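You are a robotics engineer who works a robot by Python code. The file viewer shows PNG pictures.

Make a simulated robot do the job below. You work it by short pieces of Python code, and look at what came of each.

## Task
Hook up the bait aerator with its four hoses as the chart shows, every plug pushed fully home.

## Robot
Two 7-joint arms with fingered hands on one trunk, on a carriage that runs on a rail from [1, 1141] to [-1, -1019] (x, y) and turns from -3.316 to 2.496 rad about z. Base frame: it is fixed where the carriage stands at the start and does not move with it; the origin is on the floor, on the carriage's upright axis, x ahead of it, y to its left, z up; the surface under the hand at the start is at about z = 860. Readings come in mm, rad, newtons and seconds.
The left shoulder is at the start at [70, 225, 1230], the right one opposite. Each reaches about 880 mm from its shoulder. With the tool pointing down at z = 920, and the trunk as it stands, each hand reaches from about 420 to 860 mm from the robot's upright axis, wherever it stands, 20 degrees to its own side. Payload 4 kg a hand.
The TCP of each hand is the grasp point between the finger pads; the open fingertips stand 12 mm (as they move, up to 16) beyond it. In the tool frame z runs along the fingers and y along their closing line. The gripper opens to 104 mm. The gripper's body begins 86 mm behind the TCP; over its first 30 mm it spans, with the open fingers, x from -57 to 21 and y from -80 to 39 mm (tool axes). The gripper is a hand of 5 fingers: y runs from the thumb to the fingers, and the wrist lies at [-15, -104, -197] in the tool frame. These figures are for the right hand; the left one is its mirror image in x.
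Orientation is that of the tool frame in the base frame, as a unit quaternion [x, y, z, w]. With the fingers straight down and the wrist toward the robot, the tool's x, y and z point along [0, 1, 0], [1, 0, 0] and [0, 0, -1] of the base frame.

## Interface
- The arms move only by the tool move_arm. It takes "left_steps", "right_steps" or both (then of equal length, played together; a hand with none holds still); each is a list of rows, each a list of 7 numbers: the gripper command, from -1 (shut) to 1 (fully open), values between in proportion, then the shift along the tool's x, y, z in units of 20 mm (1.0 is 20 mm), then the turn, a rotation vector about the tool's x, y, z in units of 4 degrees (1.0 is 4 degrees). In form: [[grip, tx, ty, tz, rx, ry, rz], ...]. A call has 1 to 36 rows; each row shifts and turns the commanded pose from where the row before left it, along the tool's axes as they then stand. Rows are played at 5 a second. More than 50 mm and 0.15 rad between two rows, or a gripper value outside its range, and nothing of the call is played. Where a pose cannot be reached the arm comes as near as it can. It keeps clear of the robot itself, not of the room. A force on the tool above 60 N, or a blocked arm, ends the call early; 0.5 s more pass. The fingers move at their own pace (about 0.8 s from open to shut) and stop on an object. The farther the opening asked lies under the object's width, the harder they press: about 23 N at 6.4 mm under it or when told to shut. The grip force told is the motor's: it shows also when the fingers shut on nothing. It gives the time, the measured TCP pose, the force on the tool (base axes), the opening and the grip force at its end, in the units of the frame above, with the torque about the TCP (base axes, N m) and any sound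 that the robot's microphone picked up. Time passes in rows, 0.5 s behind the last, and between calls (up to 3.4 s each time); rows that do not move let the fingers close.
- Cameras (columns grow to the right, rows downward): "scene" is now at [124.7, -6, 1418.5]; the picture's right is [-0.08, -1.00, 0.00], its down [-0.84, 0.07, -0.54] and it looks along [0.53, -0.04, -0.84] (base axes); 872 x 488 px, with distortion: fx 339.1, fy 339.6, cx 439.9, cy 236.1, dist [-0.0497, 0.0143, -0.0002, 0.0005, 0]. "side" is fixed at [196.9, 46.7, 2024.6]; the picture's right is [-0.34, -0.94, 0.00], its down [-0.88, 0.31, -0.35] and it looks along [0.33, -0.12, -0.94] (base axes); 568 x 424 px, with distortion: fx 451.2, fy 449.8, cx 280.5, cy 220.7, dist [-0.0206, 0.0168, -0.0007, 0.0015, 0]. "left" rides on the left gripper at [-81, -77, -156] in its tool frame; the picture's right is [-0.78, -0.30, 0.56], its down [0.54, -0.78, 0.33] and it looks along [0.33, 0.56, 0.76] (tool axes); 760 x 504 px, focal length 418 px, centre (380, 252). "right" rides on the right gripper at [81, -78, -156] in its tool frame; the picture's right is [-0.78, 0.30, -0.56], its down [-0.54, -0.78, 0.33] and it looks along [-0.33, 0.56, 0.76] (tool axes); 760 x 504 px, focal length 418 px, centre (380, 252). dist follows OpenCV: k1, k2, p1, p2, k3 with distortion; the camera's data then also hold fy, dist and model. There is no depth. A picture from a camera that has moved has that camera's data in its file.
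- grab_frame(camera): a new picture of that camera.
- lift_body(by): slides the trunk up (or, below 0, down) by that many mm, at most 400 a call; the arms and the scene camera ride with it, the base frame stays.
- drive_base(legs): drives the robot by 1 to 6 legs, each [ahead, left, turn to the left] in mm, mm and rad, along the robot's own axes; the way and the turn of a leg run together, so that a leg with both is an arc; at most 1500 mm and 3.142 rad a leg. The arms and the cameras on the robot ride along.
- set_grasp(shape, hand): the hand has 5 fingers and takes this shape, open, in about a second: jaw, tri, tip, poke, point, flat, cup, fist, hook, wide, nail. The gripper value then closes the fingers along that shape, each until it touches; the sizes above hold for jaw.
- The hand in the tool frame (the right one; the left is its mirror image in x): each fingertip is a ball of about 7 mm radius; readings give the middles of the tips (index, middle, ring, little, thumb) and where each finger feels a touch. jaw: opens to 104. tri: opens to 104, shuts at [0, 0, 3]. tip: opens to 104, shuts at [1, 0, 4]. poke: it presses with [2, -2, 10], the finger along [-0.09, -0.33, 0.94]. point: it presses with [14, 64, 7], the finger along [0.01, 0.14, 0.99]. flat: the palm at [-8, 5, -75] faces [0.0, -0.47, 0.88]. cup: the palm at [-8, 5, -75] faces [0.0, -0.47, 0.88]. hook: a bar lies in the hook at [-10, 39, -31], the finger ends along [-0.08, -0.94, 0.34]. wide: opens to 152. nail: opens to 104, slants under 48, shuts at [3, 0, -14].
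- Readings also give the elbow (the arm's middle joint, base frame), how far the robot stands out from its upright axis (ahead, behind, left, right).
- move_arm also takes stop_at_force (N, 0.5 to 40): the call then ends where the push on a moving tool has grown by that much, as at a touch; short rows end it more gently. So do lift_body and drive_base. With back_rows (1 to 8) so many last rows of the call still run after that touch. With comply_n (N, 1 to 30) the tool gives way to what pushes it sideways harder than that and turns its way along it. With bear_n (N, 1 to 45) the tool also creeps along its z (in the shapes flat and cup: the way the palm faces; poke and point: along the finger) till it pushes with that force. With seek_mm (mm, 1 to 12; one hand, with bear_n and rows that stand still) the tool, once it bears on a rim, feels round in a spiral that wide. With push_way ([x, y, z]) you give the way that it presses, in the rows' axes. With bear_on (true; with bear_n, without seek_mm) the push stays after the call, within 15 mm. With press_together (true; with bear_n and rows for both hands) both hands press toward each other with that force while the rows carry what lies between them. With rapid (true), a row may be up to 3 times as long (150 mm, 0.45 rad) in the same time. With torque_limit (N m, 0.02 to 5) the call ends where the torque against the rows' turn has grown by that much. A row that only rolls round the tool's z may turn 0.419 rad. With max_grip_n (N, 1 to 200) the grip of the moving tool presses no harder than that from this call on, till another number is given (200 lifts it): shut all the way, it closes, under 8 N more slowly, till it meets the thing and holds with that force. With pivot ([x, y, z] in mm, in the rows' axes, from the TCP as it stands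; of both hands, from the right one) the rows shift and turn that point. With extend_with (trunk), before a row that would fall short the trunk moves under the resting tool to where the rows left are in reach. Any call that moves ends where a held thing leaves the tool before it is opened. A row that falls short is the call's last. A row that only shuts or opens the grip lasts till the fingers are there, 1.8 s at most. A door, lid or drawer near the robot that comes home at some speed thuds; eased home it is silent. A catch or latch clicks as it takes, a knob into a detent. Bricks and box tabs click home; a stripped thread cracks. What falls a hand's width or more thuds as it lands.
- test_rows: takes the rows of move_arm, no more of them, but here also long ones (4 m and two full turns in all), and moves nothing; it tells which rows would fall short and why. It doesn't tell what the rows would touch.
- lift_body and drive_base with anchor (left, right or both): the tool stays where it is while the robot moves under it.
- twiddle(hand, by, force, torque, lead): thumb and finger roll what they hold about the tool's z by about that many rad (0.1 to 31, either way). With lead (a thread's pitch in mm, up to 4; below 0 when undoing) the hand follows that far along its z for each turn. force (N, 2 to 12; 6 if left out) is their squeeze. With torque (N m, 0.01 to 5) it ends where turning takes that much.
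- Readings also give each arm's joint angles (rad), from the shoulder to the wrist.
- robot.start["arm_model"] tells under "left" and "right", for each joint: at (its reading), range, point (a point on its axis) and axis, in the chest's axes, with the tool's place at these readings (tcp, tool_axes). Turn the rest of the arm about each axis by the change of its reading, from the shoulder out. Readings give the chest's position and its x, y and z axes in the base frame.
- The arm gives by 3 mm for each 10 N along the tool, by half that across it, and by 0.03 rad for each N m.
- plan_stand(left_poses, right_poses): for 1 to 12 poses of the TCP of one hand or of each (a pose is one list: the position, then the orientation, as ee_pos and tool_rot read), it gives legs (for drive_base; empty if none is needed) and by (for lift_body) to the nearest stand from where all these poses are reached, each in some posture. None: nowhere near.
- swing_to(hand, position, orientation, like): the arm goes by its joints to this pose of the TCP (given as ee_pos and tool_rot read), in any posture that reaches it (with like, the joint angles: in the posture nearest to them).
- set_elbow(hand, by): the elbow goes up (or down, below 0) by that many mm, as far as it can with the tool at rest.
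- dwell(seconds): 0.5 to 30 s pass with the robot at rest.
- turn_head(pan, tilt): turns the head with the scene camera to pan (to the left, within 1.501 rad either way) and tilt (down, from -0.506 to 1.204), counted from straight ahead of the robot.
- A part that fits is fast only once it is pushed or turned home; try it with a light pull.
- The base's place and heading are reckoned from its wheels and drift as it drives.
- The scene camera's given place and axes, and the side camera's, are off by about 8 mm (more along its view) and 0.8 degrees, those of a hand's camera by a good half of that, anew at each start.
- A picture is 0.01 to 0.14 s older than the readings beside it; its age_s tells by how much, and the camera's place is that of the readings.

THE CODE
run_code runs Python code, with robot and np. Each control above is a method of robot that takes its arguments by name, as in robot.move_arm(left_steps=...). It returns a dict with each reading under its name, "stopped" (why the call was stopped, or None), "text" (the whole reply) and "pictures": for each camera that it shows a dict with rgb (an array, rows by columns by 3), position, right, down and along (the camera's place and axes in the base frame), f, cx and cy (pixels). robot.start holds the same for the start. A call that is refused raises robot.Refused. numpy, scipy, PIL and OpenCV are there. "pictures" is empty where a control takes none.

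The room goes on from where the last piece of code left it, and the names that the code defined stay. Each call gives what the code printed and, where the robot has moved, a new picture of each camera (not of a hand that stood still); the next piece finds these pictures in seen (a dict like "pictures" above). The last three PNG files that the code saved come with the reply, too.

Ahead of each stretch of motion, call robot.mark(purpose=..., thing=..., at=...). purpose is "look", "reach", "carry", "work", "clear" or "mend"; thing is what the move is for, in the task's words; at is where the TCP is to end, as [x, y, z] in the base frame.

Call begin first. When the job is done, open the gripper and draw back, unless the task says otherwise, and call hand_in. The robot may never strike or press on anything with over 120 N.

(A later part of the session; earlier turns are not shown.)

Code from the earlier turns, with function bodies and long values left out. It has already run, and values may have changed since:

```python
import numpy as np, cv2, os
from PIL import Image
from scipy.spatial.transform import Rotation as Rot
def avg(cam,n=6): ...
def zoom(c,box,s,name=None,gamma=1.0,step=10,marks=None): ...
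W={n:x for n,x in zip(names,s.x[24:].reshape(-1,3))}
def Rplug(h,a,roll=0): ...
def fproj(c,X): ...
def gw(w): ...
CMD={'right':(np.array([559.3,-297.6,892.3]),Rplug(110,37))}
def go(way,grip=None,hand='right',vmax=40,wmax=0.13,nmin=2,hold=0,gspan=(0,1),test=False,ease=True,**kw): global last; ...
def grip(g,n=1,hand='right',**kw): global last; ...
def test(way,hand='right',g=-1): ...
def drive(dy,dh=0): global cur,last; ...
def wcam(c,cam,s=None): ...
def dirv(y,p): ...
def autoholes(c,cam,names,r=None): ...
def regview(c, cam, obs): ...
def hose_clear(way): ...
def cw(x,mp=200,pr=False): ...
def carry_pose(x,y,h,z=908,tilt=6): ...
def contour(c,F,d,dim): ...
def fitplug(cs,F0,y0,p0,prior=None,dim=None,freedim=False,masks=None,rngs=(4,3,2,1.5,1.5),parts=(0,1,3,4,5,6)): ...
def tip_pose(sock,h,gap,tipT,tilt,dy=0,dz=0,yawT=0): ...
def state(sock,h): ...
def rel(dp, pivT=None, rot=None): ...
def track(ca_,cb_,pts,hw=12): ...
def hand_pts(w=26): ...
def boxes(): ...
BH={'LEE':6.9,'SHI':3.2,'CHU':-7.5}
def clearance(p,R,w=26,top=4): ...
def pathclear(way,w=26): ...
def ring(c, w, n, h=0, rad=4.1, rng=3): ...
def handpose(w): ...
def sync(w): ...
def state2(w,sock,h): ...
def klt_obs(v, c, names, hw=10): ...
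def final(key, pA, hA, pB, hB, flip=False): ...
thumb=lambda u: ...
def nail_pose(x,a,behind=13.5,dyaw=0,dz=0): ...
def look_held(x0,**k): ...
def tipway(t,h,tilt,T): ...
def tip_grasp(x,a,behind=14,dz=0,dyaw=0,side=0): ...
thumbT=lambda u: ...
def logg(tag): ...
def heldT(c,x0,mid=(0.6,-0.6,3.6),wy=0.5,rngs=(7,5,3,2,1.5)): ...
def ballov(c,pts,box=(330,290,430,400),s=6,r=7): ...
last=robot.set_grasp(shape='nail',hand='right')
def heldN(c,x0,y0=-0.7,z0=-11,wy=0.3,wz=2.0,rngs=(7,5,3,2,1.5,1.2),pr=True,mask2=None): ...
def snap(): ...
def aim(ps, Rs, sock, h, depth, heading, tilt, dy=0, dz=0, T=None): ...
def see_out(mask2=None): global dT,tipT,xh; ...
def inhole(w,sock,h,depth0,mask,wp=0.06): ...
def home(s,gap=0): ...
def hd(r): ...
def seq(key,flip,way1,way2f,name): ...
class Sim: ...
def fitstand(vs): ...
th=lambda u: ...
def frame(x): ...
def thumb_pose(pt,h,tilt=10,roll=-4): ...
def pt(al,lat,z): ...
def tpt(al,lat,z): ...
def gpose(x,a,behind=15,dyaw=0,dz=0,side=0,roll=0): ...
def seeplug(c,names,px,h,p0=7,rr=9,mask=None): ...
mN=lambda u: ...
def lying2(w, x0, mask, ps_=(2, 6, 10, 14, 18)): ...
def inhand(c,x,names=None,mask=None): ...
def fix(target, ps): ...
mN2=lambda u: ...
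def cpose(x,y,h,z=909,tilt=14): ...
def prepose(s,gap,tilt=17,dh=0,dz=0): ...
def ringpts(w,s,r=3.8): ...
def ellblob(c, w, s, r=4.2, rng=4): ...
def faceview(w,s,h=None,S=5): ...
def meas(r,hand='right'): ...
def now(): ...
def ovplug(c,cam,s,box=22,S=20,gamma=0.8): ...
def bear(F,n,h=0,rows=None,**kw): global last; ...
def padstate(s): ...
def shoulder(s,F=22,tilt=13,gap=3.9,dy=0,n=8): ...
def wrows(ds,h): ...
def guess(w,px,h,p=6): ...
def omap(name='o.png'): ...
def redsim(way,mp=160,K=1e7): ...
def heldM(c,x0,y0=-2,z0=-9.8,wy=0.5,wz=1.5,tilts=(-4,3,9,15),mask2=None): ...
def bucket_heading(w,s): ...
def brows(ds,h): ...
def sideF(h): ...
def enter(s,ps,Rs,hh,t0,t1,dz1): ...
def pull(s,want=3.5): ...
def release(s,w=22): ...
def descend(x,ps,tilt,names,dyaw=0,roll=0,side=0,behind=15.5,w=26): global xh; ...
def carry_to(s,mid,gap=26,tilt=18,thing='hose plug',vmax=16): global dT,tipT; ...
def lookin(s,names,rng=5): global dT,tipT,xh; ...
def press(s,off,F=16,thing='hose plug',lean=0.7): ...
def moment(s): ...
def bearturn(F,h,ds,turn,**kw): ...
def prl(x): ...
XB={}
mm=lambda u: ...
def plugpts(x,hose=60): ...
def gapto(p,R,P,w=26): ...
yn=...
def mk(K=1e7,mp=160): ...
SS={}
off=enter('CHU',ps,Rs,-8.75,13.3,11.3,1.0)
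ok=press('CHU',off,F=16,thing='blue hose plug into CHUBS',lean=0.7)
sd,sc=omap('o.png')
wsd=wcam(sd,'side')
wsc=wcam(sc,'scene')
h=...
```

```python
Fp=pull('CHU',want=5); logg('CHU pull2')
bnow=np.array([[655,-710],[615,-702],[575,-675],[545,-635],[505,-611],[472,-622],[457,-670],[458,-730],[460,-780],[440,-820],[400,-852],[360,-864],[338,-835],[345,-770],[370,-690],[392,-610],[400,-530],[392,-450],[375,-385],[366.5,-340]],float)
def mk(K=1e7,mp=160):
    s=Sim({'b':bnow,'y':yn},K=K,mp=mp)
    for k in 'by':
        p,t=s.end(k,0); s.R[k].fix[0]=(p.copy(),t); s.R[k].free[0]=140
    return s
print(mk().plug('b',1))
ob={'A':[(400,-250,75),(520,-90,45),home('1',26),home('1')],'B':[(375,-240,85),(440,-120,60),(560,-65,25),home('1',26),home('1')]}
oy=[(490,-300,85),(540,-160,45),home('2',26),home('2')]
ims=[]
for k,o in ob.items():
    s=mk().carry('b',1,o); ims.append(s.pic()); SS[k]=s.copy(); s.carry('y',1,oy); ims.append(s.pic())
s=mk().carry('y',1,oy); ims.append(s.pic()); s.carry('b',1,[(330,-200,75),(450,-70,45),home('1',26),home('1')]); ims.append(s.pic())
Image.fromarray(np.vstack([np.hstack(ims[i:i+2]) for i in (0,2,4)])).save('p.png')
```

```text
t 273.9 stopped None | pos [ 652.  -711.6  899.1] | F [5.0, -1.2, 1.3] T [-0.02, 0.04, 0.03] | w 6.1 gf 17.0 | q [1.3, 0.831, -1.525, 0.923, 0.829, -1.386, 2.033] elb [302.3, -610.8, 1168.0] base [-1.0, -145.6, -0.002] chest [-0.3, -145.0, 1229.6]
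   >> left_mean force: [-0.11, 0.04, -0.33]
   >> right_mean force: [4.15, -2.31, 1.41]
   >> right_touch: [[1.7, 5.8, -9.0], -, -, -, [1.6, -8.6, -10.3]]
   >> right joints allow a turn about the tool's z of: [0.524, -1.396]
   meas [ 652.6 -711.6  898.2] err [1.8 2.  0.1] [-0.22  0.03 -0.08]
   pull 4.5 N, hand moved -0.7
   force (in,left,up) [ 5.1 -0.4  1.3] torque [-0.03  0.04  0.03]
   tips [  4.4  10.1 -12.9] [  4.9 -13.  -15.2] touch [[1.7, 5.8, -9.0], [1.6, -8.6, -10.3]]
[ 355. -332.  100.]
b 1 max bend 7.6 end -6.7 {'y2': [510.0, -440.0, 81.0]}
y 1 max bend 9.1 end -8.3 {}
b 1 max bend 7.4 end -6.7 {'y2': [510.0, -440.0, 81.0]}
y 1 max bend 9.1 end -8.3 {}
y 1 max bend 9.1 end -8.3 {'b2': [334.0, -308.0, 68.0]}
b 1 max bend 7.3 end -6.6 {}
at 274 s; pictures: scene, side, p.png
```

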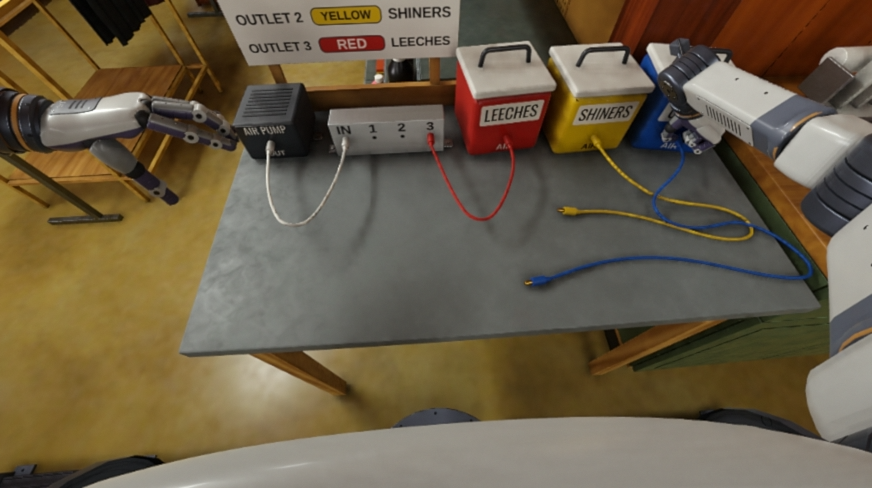

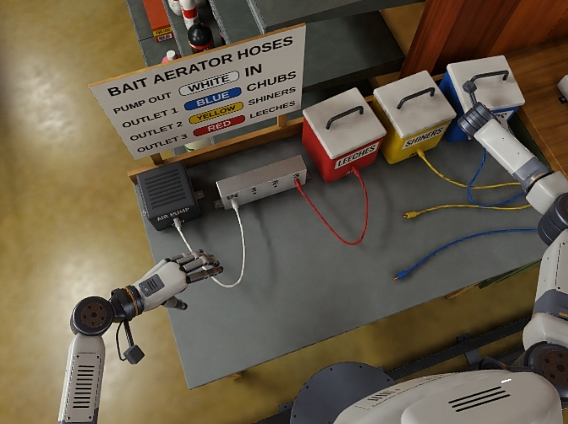

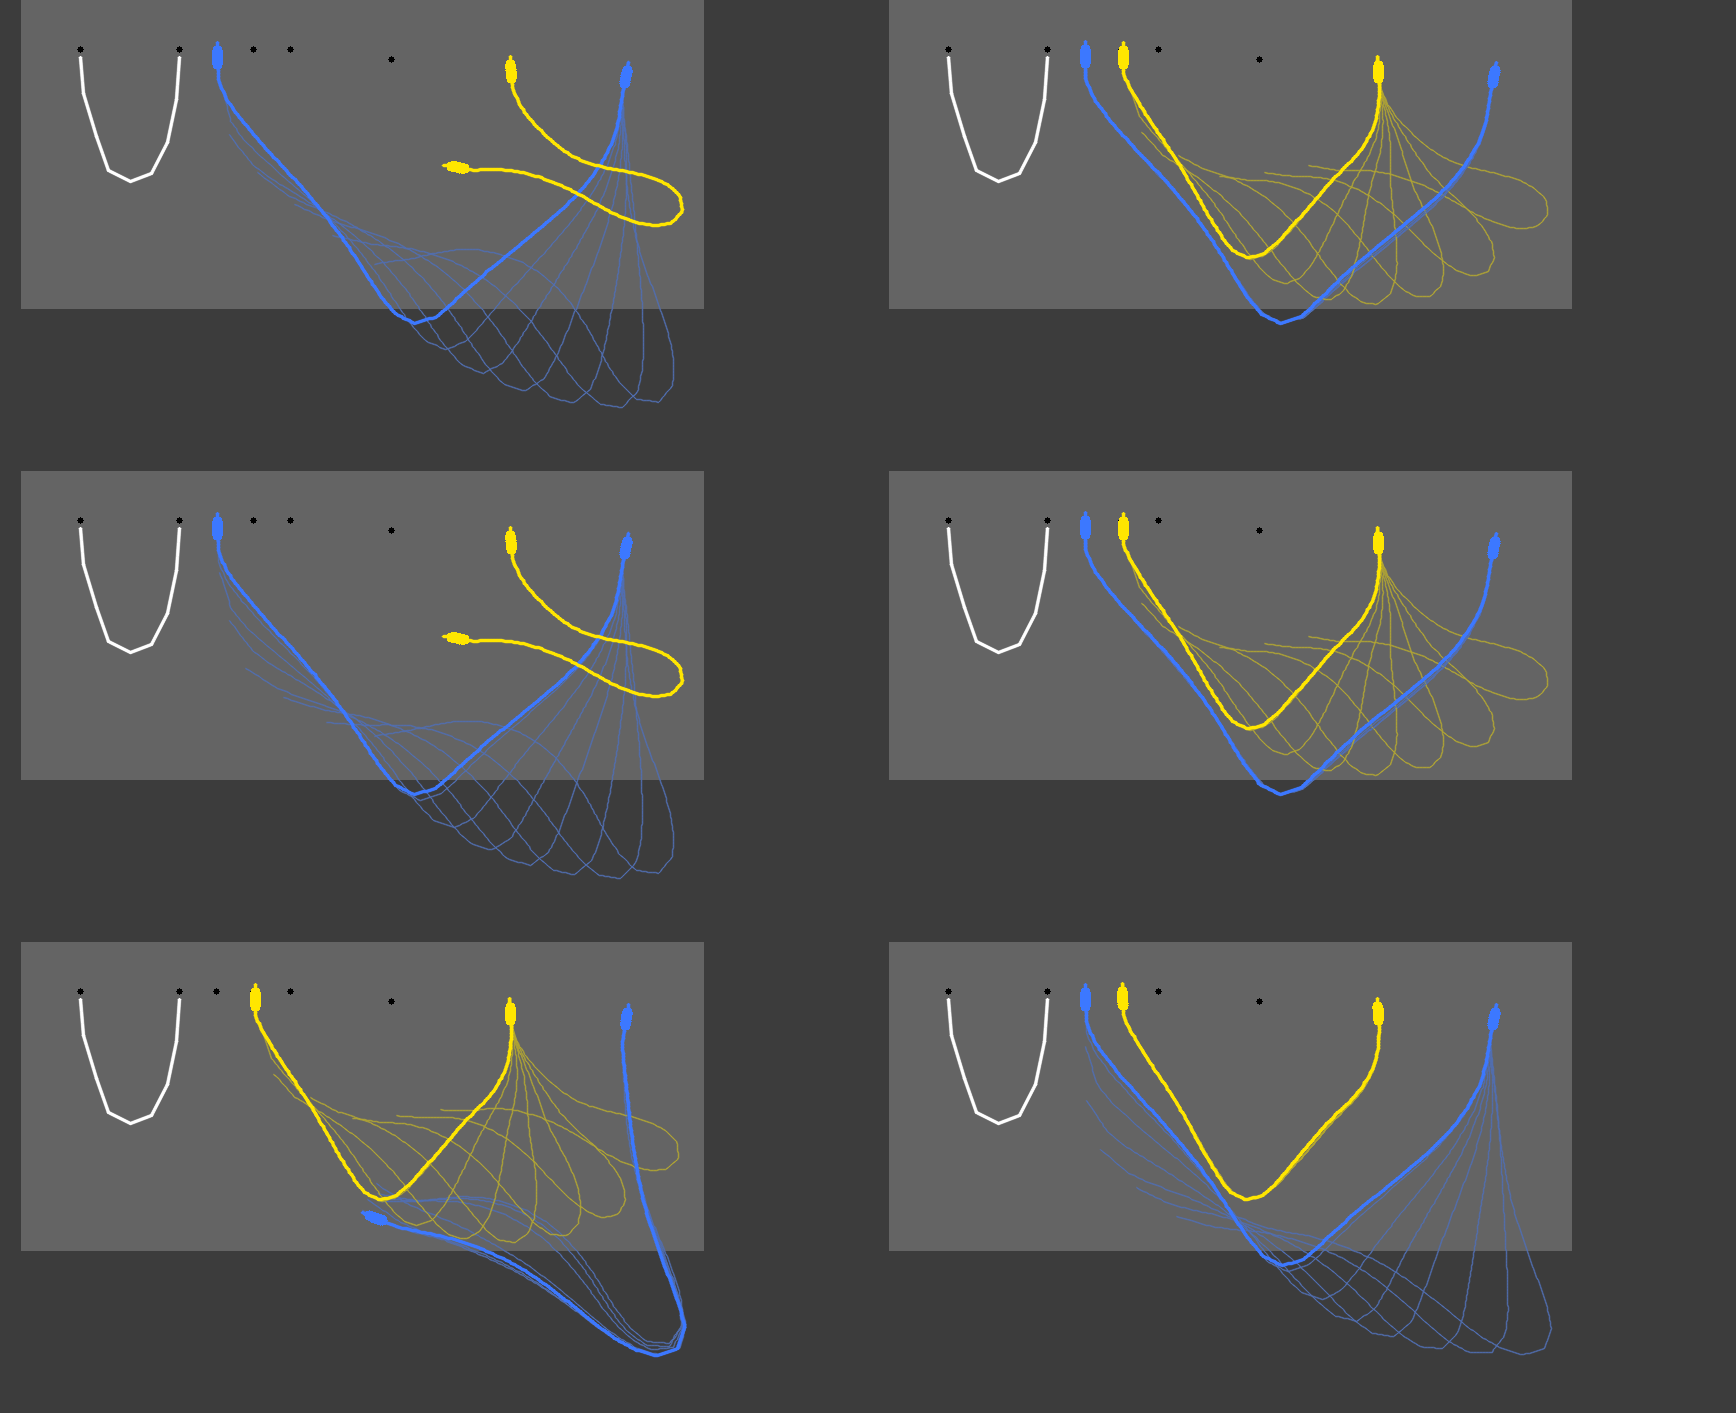

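```python
robot.mark(purpose='clear',thing='blue hose plug in CHUBS',at=[530,-665,975])
up_=release('CHU')
way=[up_,(np.array([605,-703,945.]),Rplug(-4,12)),(np.array([530,-665,975.]),Rplug(22,12))]
if pathclear(way,22)>2:
    go(way,grip=gw(30),gspan=(0.4,1),vmax=26,wmax=0.11)
cC=avg('right',4); wC=wcam(cC,'right')
u=fproj(wC,W['CHU'])[0].astype(int); Image.fromarray(zoom(cC,(u[0]-50,u[1]-30,u[0]+50,u[1]+50),10,marks=ringpts(wC,'CHU',7.5),gamma=.7)).save('p.png')
```

```text
t 274.8 stopped None | pos [ 652.8 -713.4  899.3] | F [-1.0, 0.0, -0.5] T [0.01, 0.01, -0.02] | w 24.2 gf 0.0 | q [1.299, 0.826, -1.525, 0.915, 0.829, -1.384, 2.032] elb [303.0, -608.0, 1162.7] base [-1.0, -145.6, -0.002] chest [-0.7, -145.0, 1229.5]
   >> right joints allow a turn about the tool's z of: [0.524, -1.396]
   meas [ 653.3 -712.3  898. ] err [ 0.7 -0.7 -0.2] [-0.27  0.11 -0.14]
min clearance (('CHU', (np.float64(7.1), [2.0, -18.0, -14.0])), array([ 651., -711.,  902.]))
t 277.0 stopped None | pos [ 529.7 -664.9  975.2] | F [0.0, -0.2, -0.2] T [0.01, 0.02, 0.01] | w 29.2 gf 0.0 | q [1.309, 1.401, -1.47, 1.829, 0.805, -1.323, 1.827] elb [142.6, -701.2, 1212.0] base [-1.0, -145.6, -0.002] chest [-1.2, -144.9, 1229.6]
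   >> right joints allow a turn about the tool's z of: [1.745, -1.047]
   meas [ 530.7 -665.   974.3] err [ 0.7  0.  -0.7] [-0.19 -0.15 -0.18]
at 277 s; pictures: scene, right, side, p.png
```

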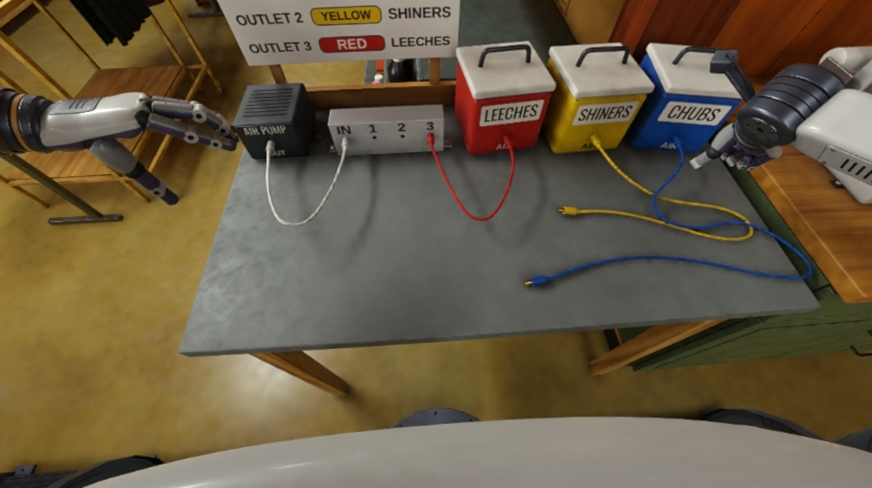

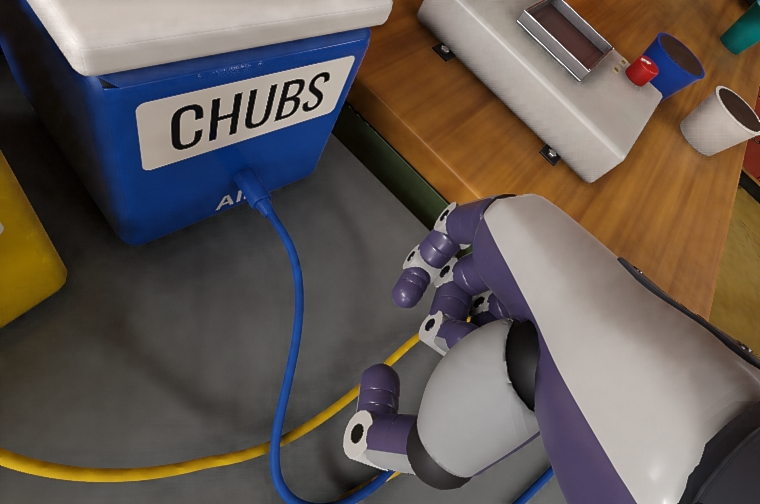

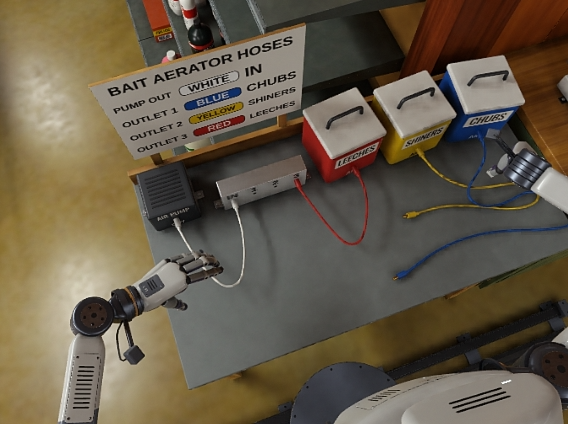

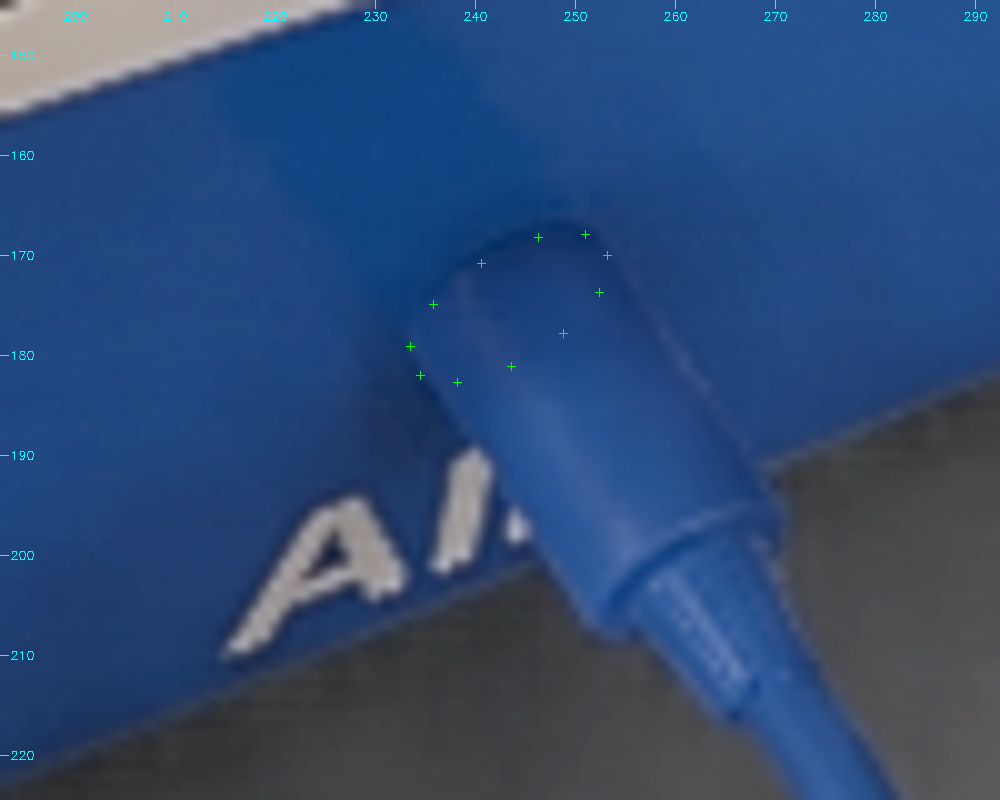

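```python
robot.mark(purpose='reach',thing='other blue hose plug',at=[530,-450,975])
hb=last['robot x, y, heading']
drive(215); print(hb,last['robot x, y, heading'])
c=avg('right',3); sc=avg('scene',6); lc=avg('left',3); sd=avg('side',4)
p,R=CMD['right']; pm,Rm=meas(last); print(np.degrees(Rot.from_matrix(Rm@R.T).as_rotvec()))
o2=autoholes(sc,'scene',['1','2'])
```

```text
t 279.4 stopped None | pos [ 528.8 -452.   974.5] | F [0.2, 0.2, 1.1] T [0.01, -0.02, 0.01] | w 29.2 gf 0.0 | q [1.309, 1.4, -1.47, 1.827, 0.808, -1.323, 1.826] elb [140.7, -487.7, 1211.3] base [3.0, 70.5, -0.004] chest [0.7, 69.2, 1228.6]
cmd [ 531.9 -450.9  975. ] meas [ 529.75 -452.18  973.73]
[-1.0, -145.6, -0.002] [3.0, 70.5, -0.004]
[-0.03 -0.14 -0.49]
scene {'1': [-0.6, -0.3], '2': [-0.6, -0.3]}
at 279 s; pictures: scene, right, left, side
```

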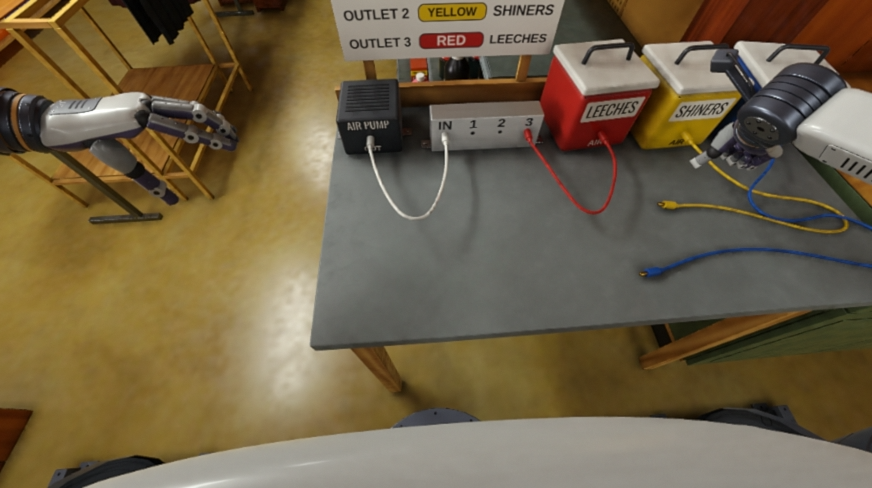

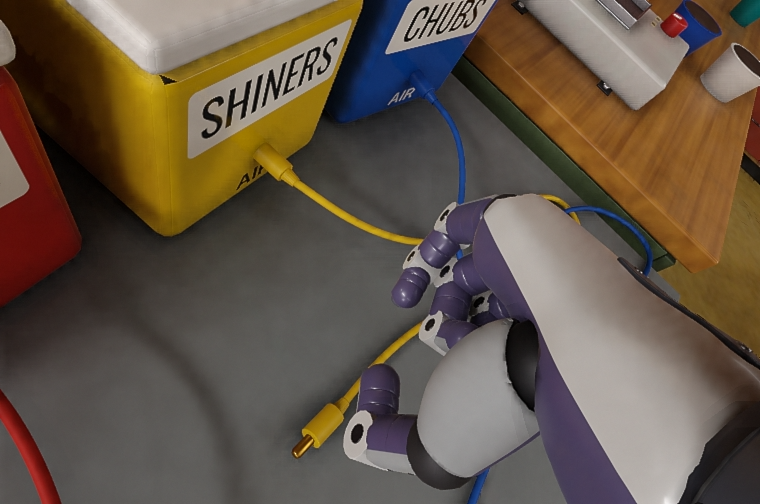

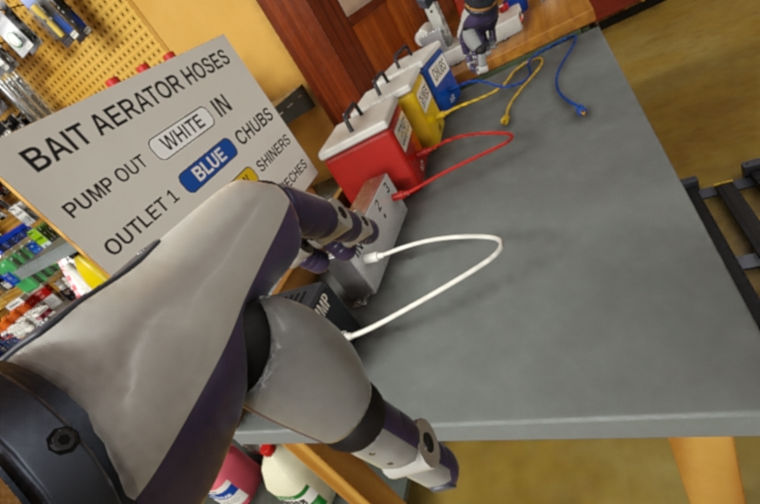

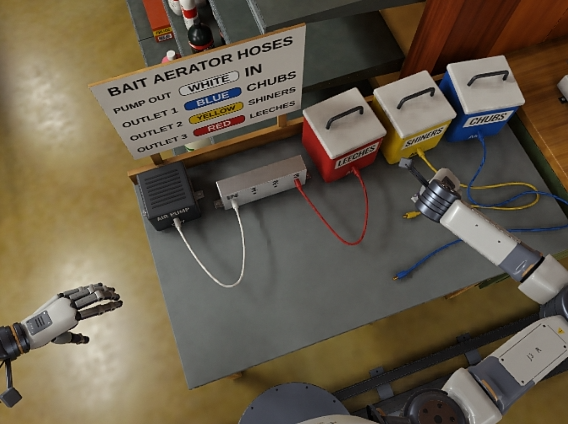

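```python
fitstand([(sc,'scene',o2)])
CMD['right']=(np.array([529.5,-452.0,974.5]),Rot.from_euler('z',-0.25,degrees=True).as_matrix()@CMD['right'][1])
x=XB['b2'].copy(); x[4]=np.radians(3); x[2]=868.5
pg,Rg=gpose(x,12,15.5)
way=[(np.array([440,-395,955.]),Rplug(62,12)),(pg+[10,-8,58],Rplug(95,12)),(pg+[0,0,30],Rg)]
robot.mark(purpose='reach',thing='other blue hose plug',at=way[-1][0].round(0).tolist())
r=go(way,grip=gw(30),vmax=30,wmax=0.13,hold=1)
if r is not None:
    c=avg('right',4); w=wcam(c,'right'); u=fproj(w,x[:3]-12*dirv(*x[3:5]))[0]; print(u)
    x,pic=lying2(w,x,mm,ps_=(2,8,14)); ps,Rs=handpose(w); print(ps,now()[0]); Image.fromarray(pic).save('p.png')
```

```text
stand [-0.02 -0.03 -0.01] res 0.1
t 282.4 stopped None | pos [ 368.6 -341.7  886.2] | F [0.2, 0.0, 0.0] T [0.02, -0.03, 0.01] | w 29.2 gf 0.1 | q [1.026, 1.782, -1.655, 2.094, 1.457, -0.311, 0.173] elb [21.4, -493.8, 1256.7] base [3.0, 70.6, -0.004] chest [-0.8, 70.5, 1231.4]
   >> right joints allow a turn about the tool's z of: [0.0, 0.0]
   meas [ 369.7 -341.9  885.9] err [ 1.4  1.5 -0.9] [-0.16 -0.25 -0.37]
[357.77 354.48]
2 -> [ 363.9 -328.1  869.1] [97.6  3.7] rms 0.20 (np.int64(71), np.int64(10))
8 -> [ 363.9 -328.1  869.1] [97.6  3.8] rms 0.20 (np.int64(71), np.int64(10))
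14 -> [ 363.9 -328.1  869.1] [97.7  3.8] rms 0.20 (np.int64(71), np.int64(10))
[ 369.87 -342.17  886.69] [ 369.63 -341.95  885.86]
at 282 s; pictures: scene, right, side, p.png
```

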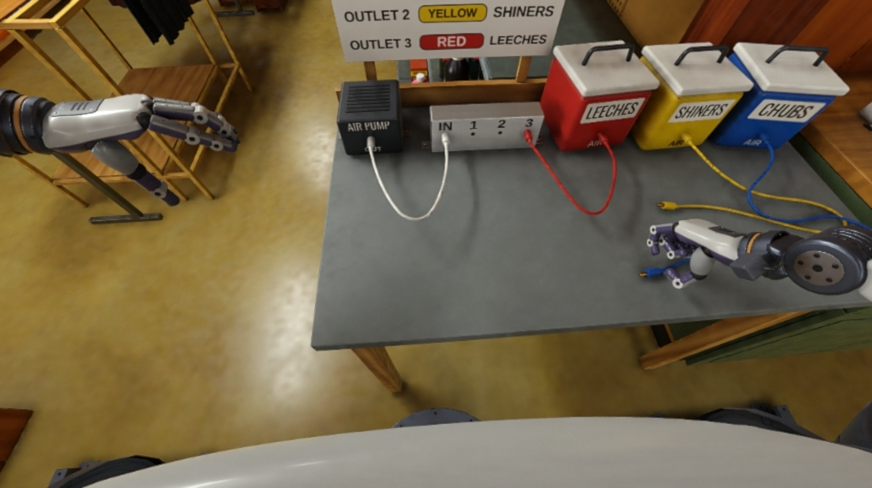

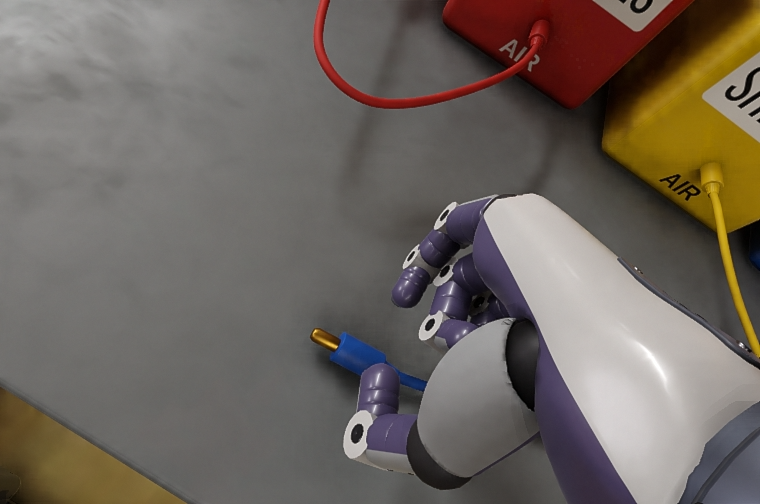

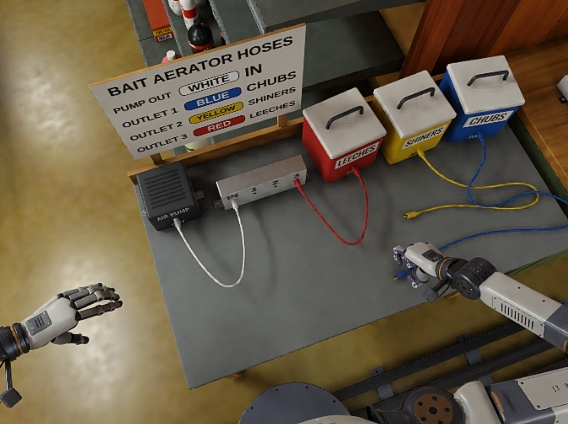

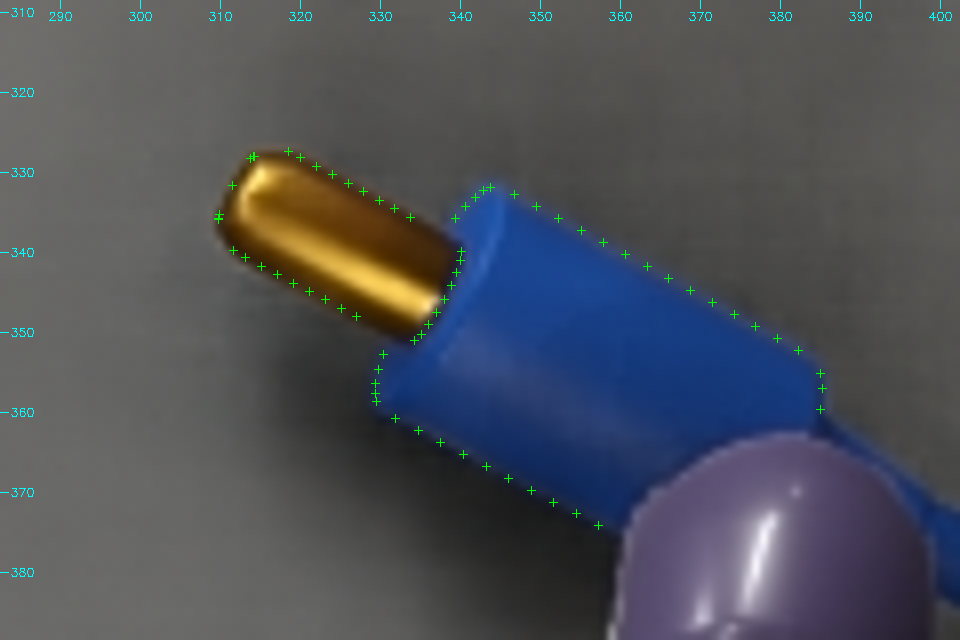

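```python
dT=dirv(0,np.radians(8)); tipT=np.array([2.8,-2,-9.6])+28.7*dT
pg,Rg=gpose(x,12,15.5)
midb=[cpose(372,-310,95,900,13),cpose(395,-240,78,912,14),cpose(470,-135,55,914,15),cpose(570,-70,22,912,17)]
print(test([(pg,Rg),(pg+[0,0,12],Rg)]+midb+[prepose('1',26,17)]))
ps=(2*ps+now()[0])/3; ps[2]=885.4
robot.mark(purpose='reach',thing='other blue hose plug',at=pg.round(0).tolist())
ok,xg,pic=descend(x,ps,12,[],0,0,0); print(ok)
if ok: grip(-1,3,max_grip_n=10); logg('b2 grip')
```

```text
every row is in reach
min clearance (('SHIlid', (np.float64(253.7), [-47.0, 28.0, -92.0])), array([ 368., -344.,  883.]))
253.7
t 283.9 stopped None | pos [ 366.3 -344.9  857.4] | F [0.5, -0.5, 0.3] T [0.04, -0.01, 0.0] | w 24.8 gf 0.1 | q [1.009, 1.738, -1.726, 2.061, 1.243, -0.23, 0.379] elb [31.6, -491.7, 1249.9] base [3.0, 70.6, -0.004] chest [-0.7, 70.4, 1231.4]
   >> right joints allow a turn about the tool's z of: [0.0, 0.0]
   meas [ 366.9 -343.9  856.2] err [ 1.4  1.3 -1.2] [-0.05 -0.21 -0.12]
3.776319888578043 -> [ 362.5 -327.2  868.2] [98.   3.8] rms 0.25 (np.int64(77), np.int64(10))
behind 15.9 axis at pads [  2.8  -1.8 -10.5] dir [-0.5  8.1] hand [ 366.6 -343.1  856.3] [ 366.9 -343.9  856.2]
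True
t 285.9 stopped None | pos [ 366.3 -345.2  857.6] | F [-0.2, 0.5, -0.7] T [0.02, -0.01, -0.04] | w 8.4 gf 10.4 | q [1.009, 1.74, -1.726, 2.061, 1.243, -0.23, 0.379] elb [32.7, -491.6, 1253.4] base [3.0, 70.6, -0.004] chest [-0.7, 70.4, 1231.4]
   >> left_mean force: [0.17, -0.14, 0.05]
   >> right_mean force: [-0.15, -0.1, 0.15]
   >> right_touch: [[-0.1, 4.6, -8.4], -, -, -, [0.6, -9.2, -9.0]]
   >> right joints allow a turn about the tool's z of: [0.0, 0.0]
   tips [3.4, 9.8, -13.0] [3.1, -12.9, -14.7]
   tips [  3.4   9.8 -13. ] [  3.1 -12.9 -14.7] touch [[-0.1, 4.6, -8.4], [0.6, -9.2, -9.0]]
at 286 s; pictures: scene, right, side
```

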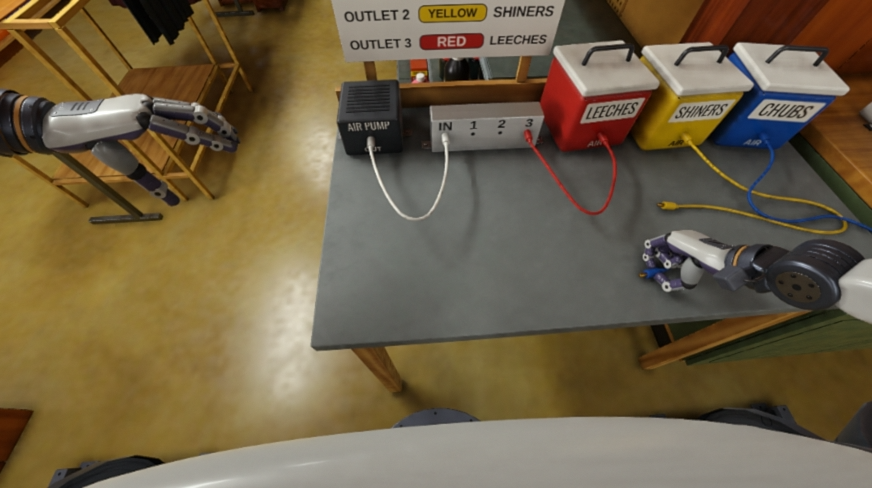

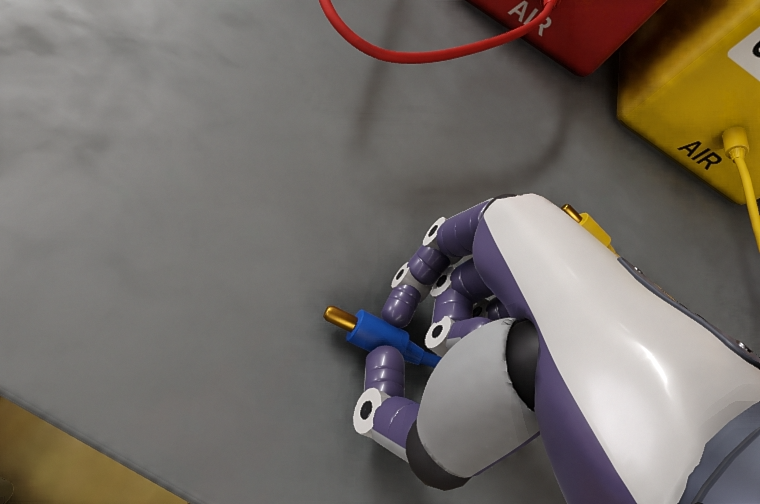

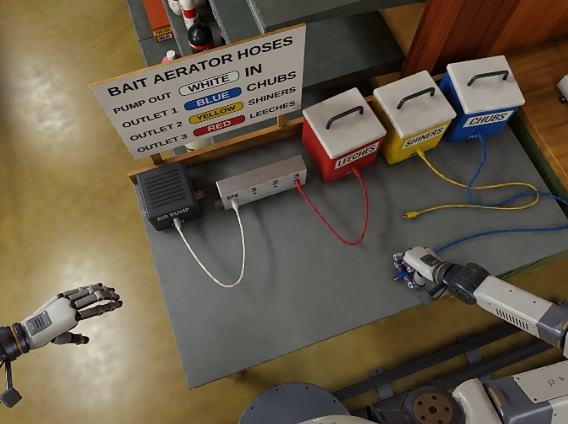

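```python
r=carry_to('1',midb,26,17,'blue hose plug to outlet 1',vmax=19)
if r is not None: c,w,ps,Rs=lookin('1',['1','2'])
```

```text
min clearance (('manifold', (np.float64(48.8), [2.0, -13.0, -14.0])), array([646., -51., 895.]))
t 289.4 stopped stopped in row 16 (right hand): the held thing left the tool; the commanded pose is now the measured one | pos [ 463.7 -146.8  903.8] | F [-0.9, 1.1, 1.0] T [0.0, 0.0, -0.03] | w 0.0 gf 5.4 | q [1.222, 1.035, -1.716, 2.297, 0.433, -1.414, 2.128] elb [245.8, -438.3, 1161.0] base [3.0, 70.6, -0.004] chest [-1.2, 69.1, 1229.2]
   >> right joints allow a turn about the tool's z of: [1.222, -1.396]
   >> stopped in row 16 (right hand): the held thing left the tool; the commanded pose is now the measured one
   meas [ 464.9 -146.3  902.6] err [-181.1  -95.3    7.8] [-0.94  1.53 56.06]
   tips [  4.3   5.  -12.7] [  1.7  -7.6 -15.4] touch []
hole 1 [-5. -5.]
hole 2 [9.49 5.07]
  reg right [ -8.45 -10.24  16.2 ] [ 0.39  0.44 -0.82]
  starts [(np.float64(-30.2), np.float64(0.36)), (np.float64(-26.7), np.float64(0.35)), (np.float64(39.2), np.float64(0.31)), (np.float64(-12.3), np.float64(0.41))]
held: axis at pads [  2.8  -0.5 -11.7] behind 14.8 yaw,tilt [-14.7  39.2] tip [24.2 -6.1  6.3]
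tip rel hole (in,left,up) [-226.45  -73.17   -6.39] plug heading 68.5 pitch -24.4
seen: tip rel hole (in,left,up) [-208.04  -74.79  -17.03] plug heading 69.0 pitch -25.2
at 289 s; pictures: scene, right, side, p.png
```

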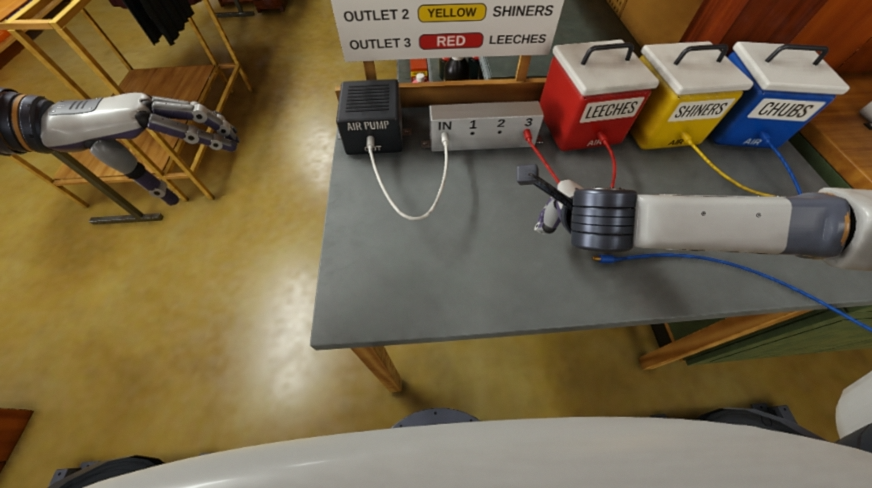

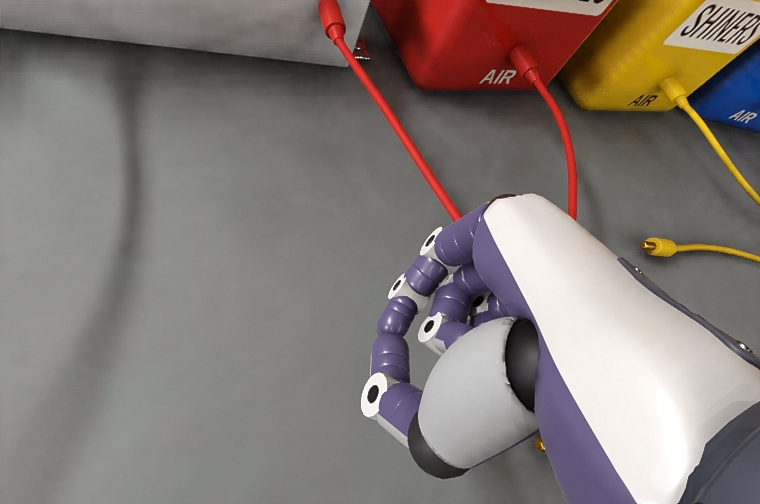

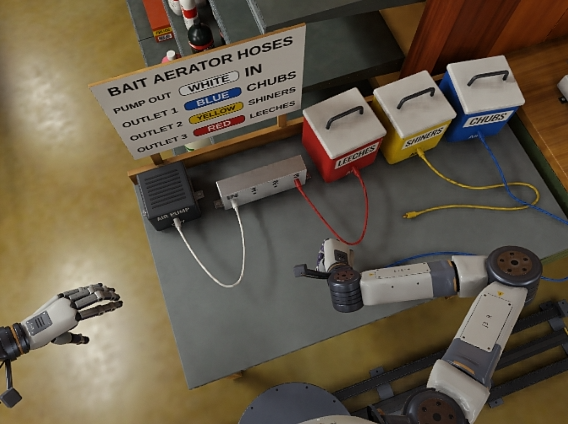

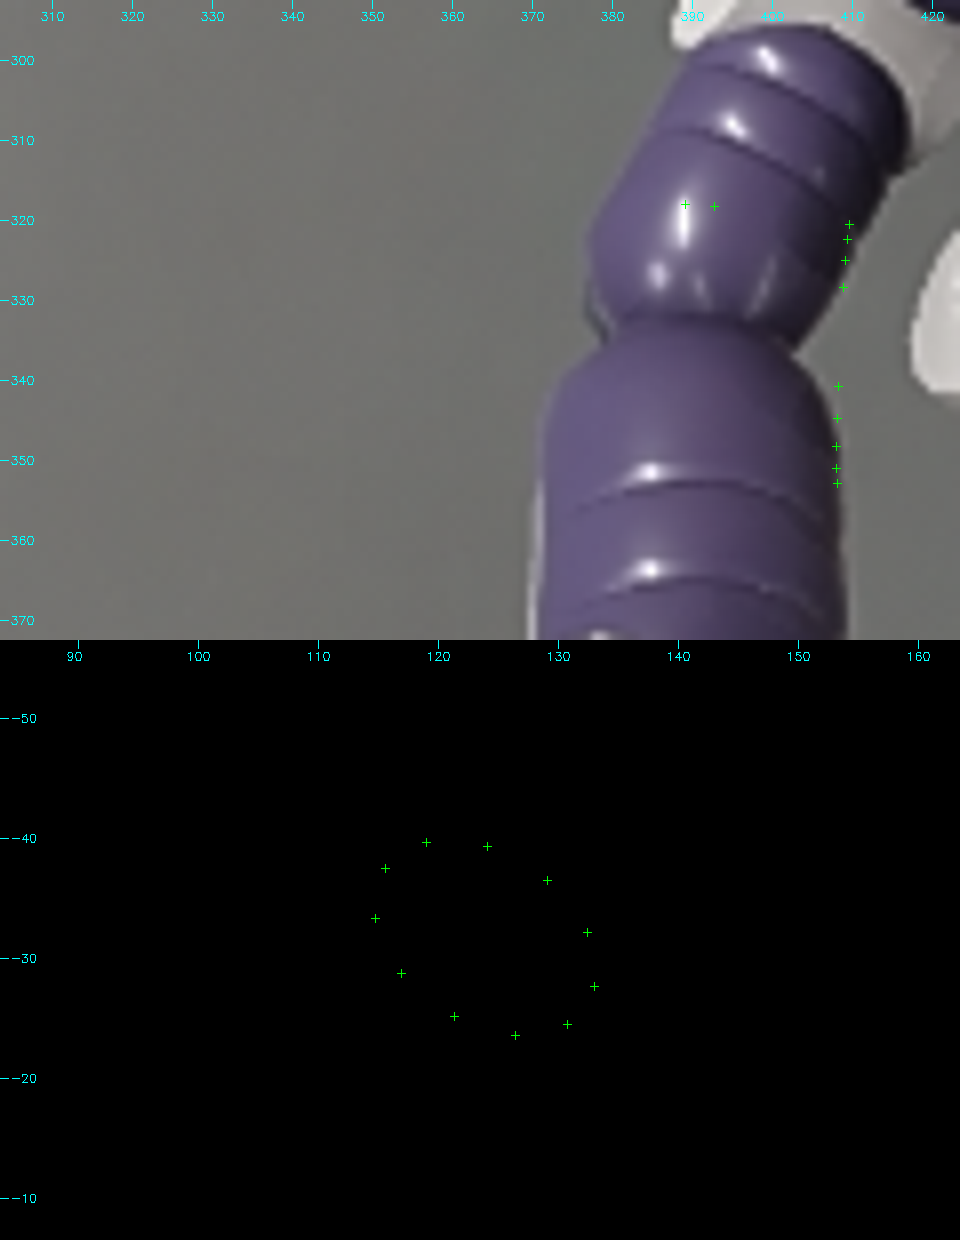

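```python
lc=avg('left',5); sd,sc=omap('o.png')
a=zoom(lc,(430,0,700,170),5); Image.fromarray(a).save('p.png')
Image.fromarray(np.hstack([zoom(sd,(408,140,568,340),4),zoom(sc,(672,160,872,360),4)])).save('q.png')
```

```text
at 289 s; pictures: o.png, p.png, q.png
```

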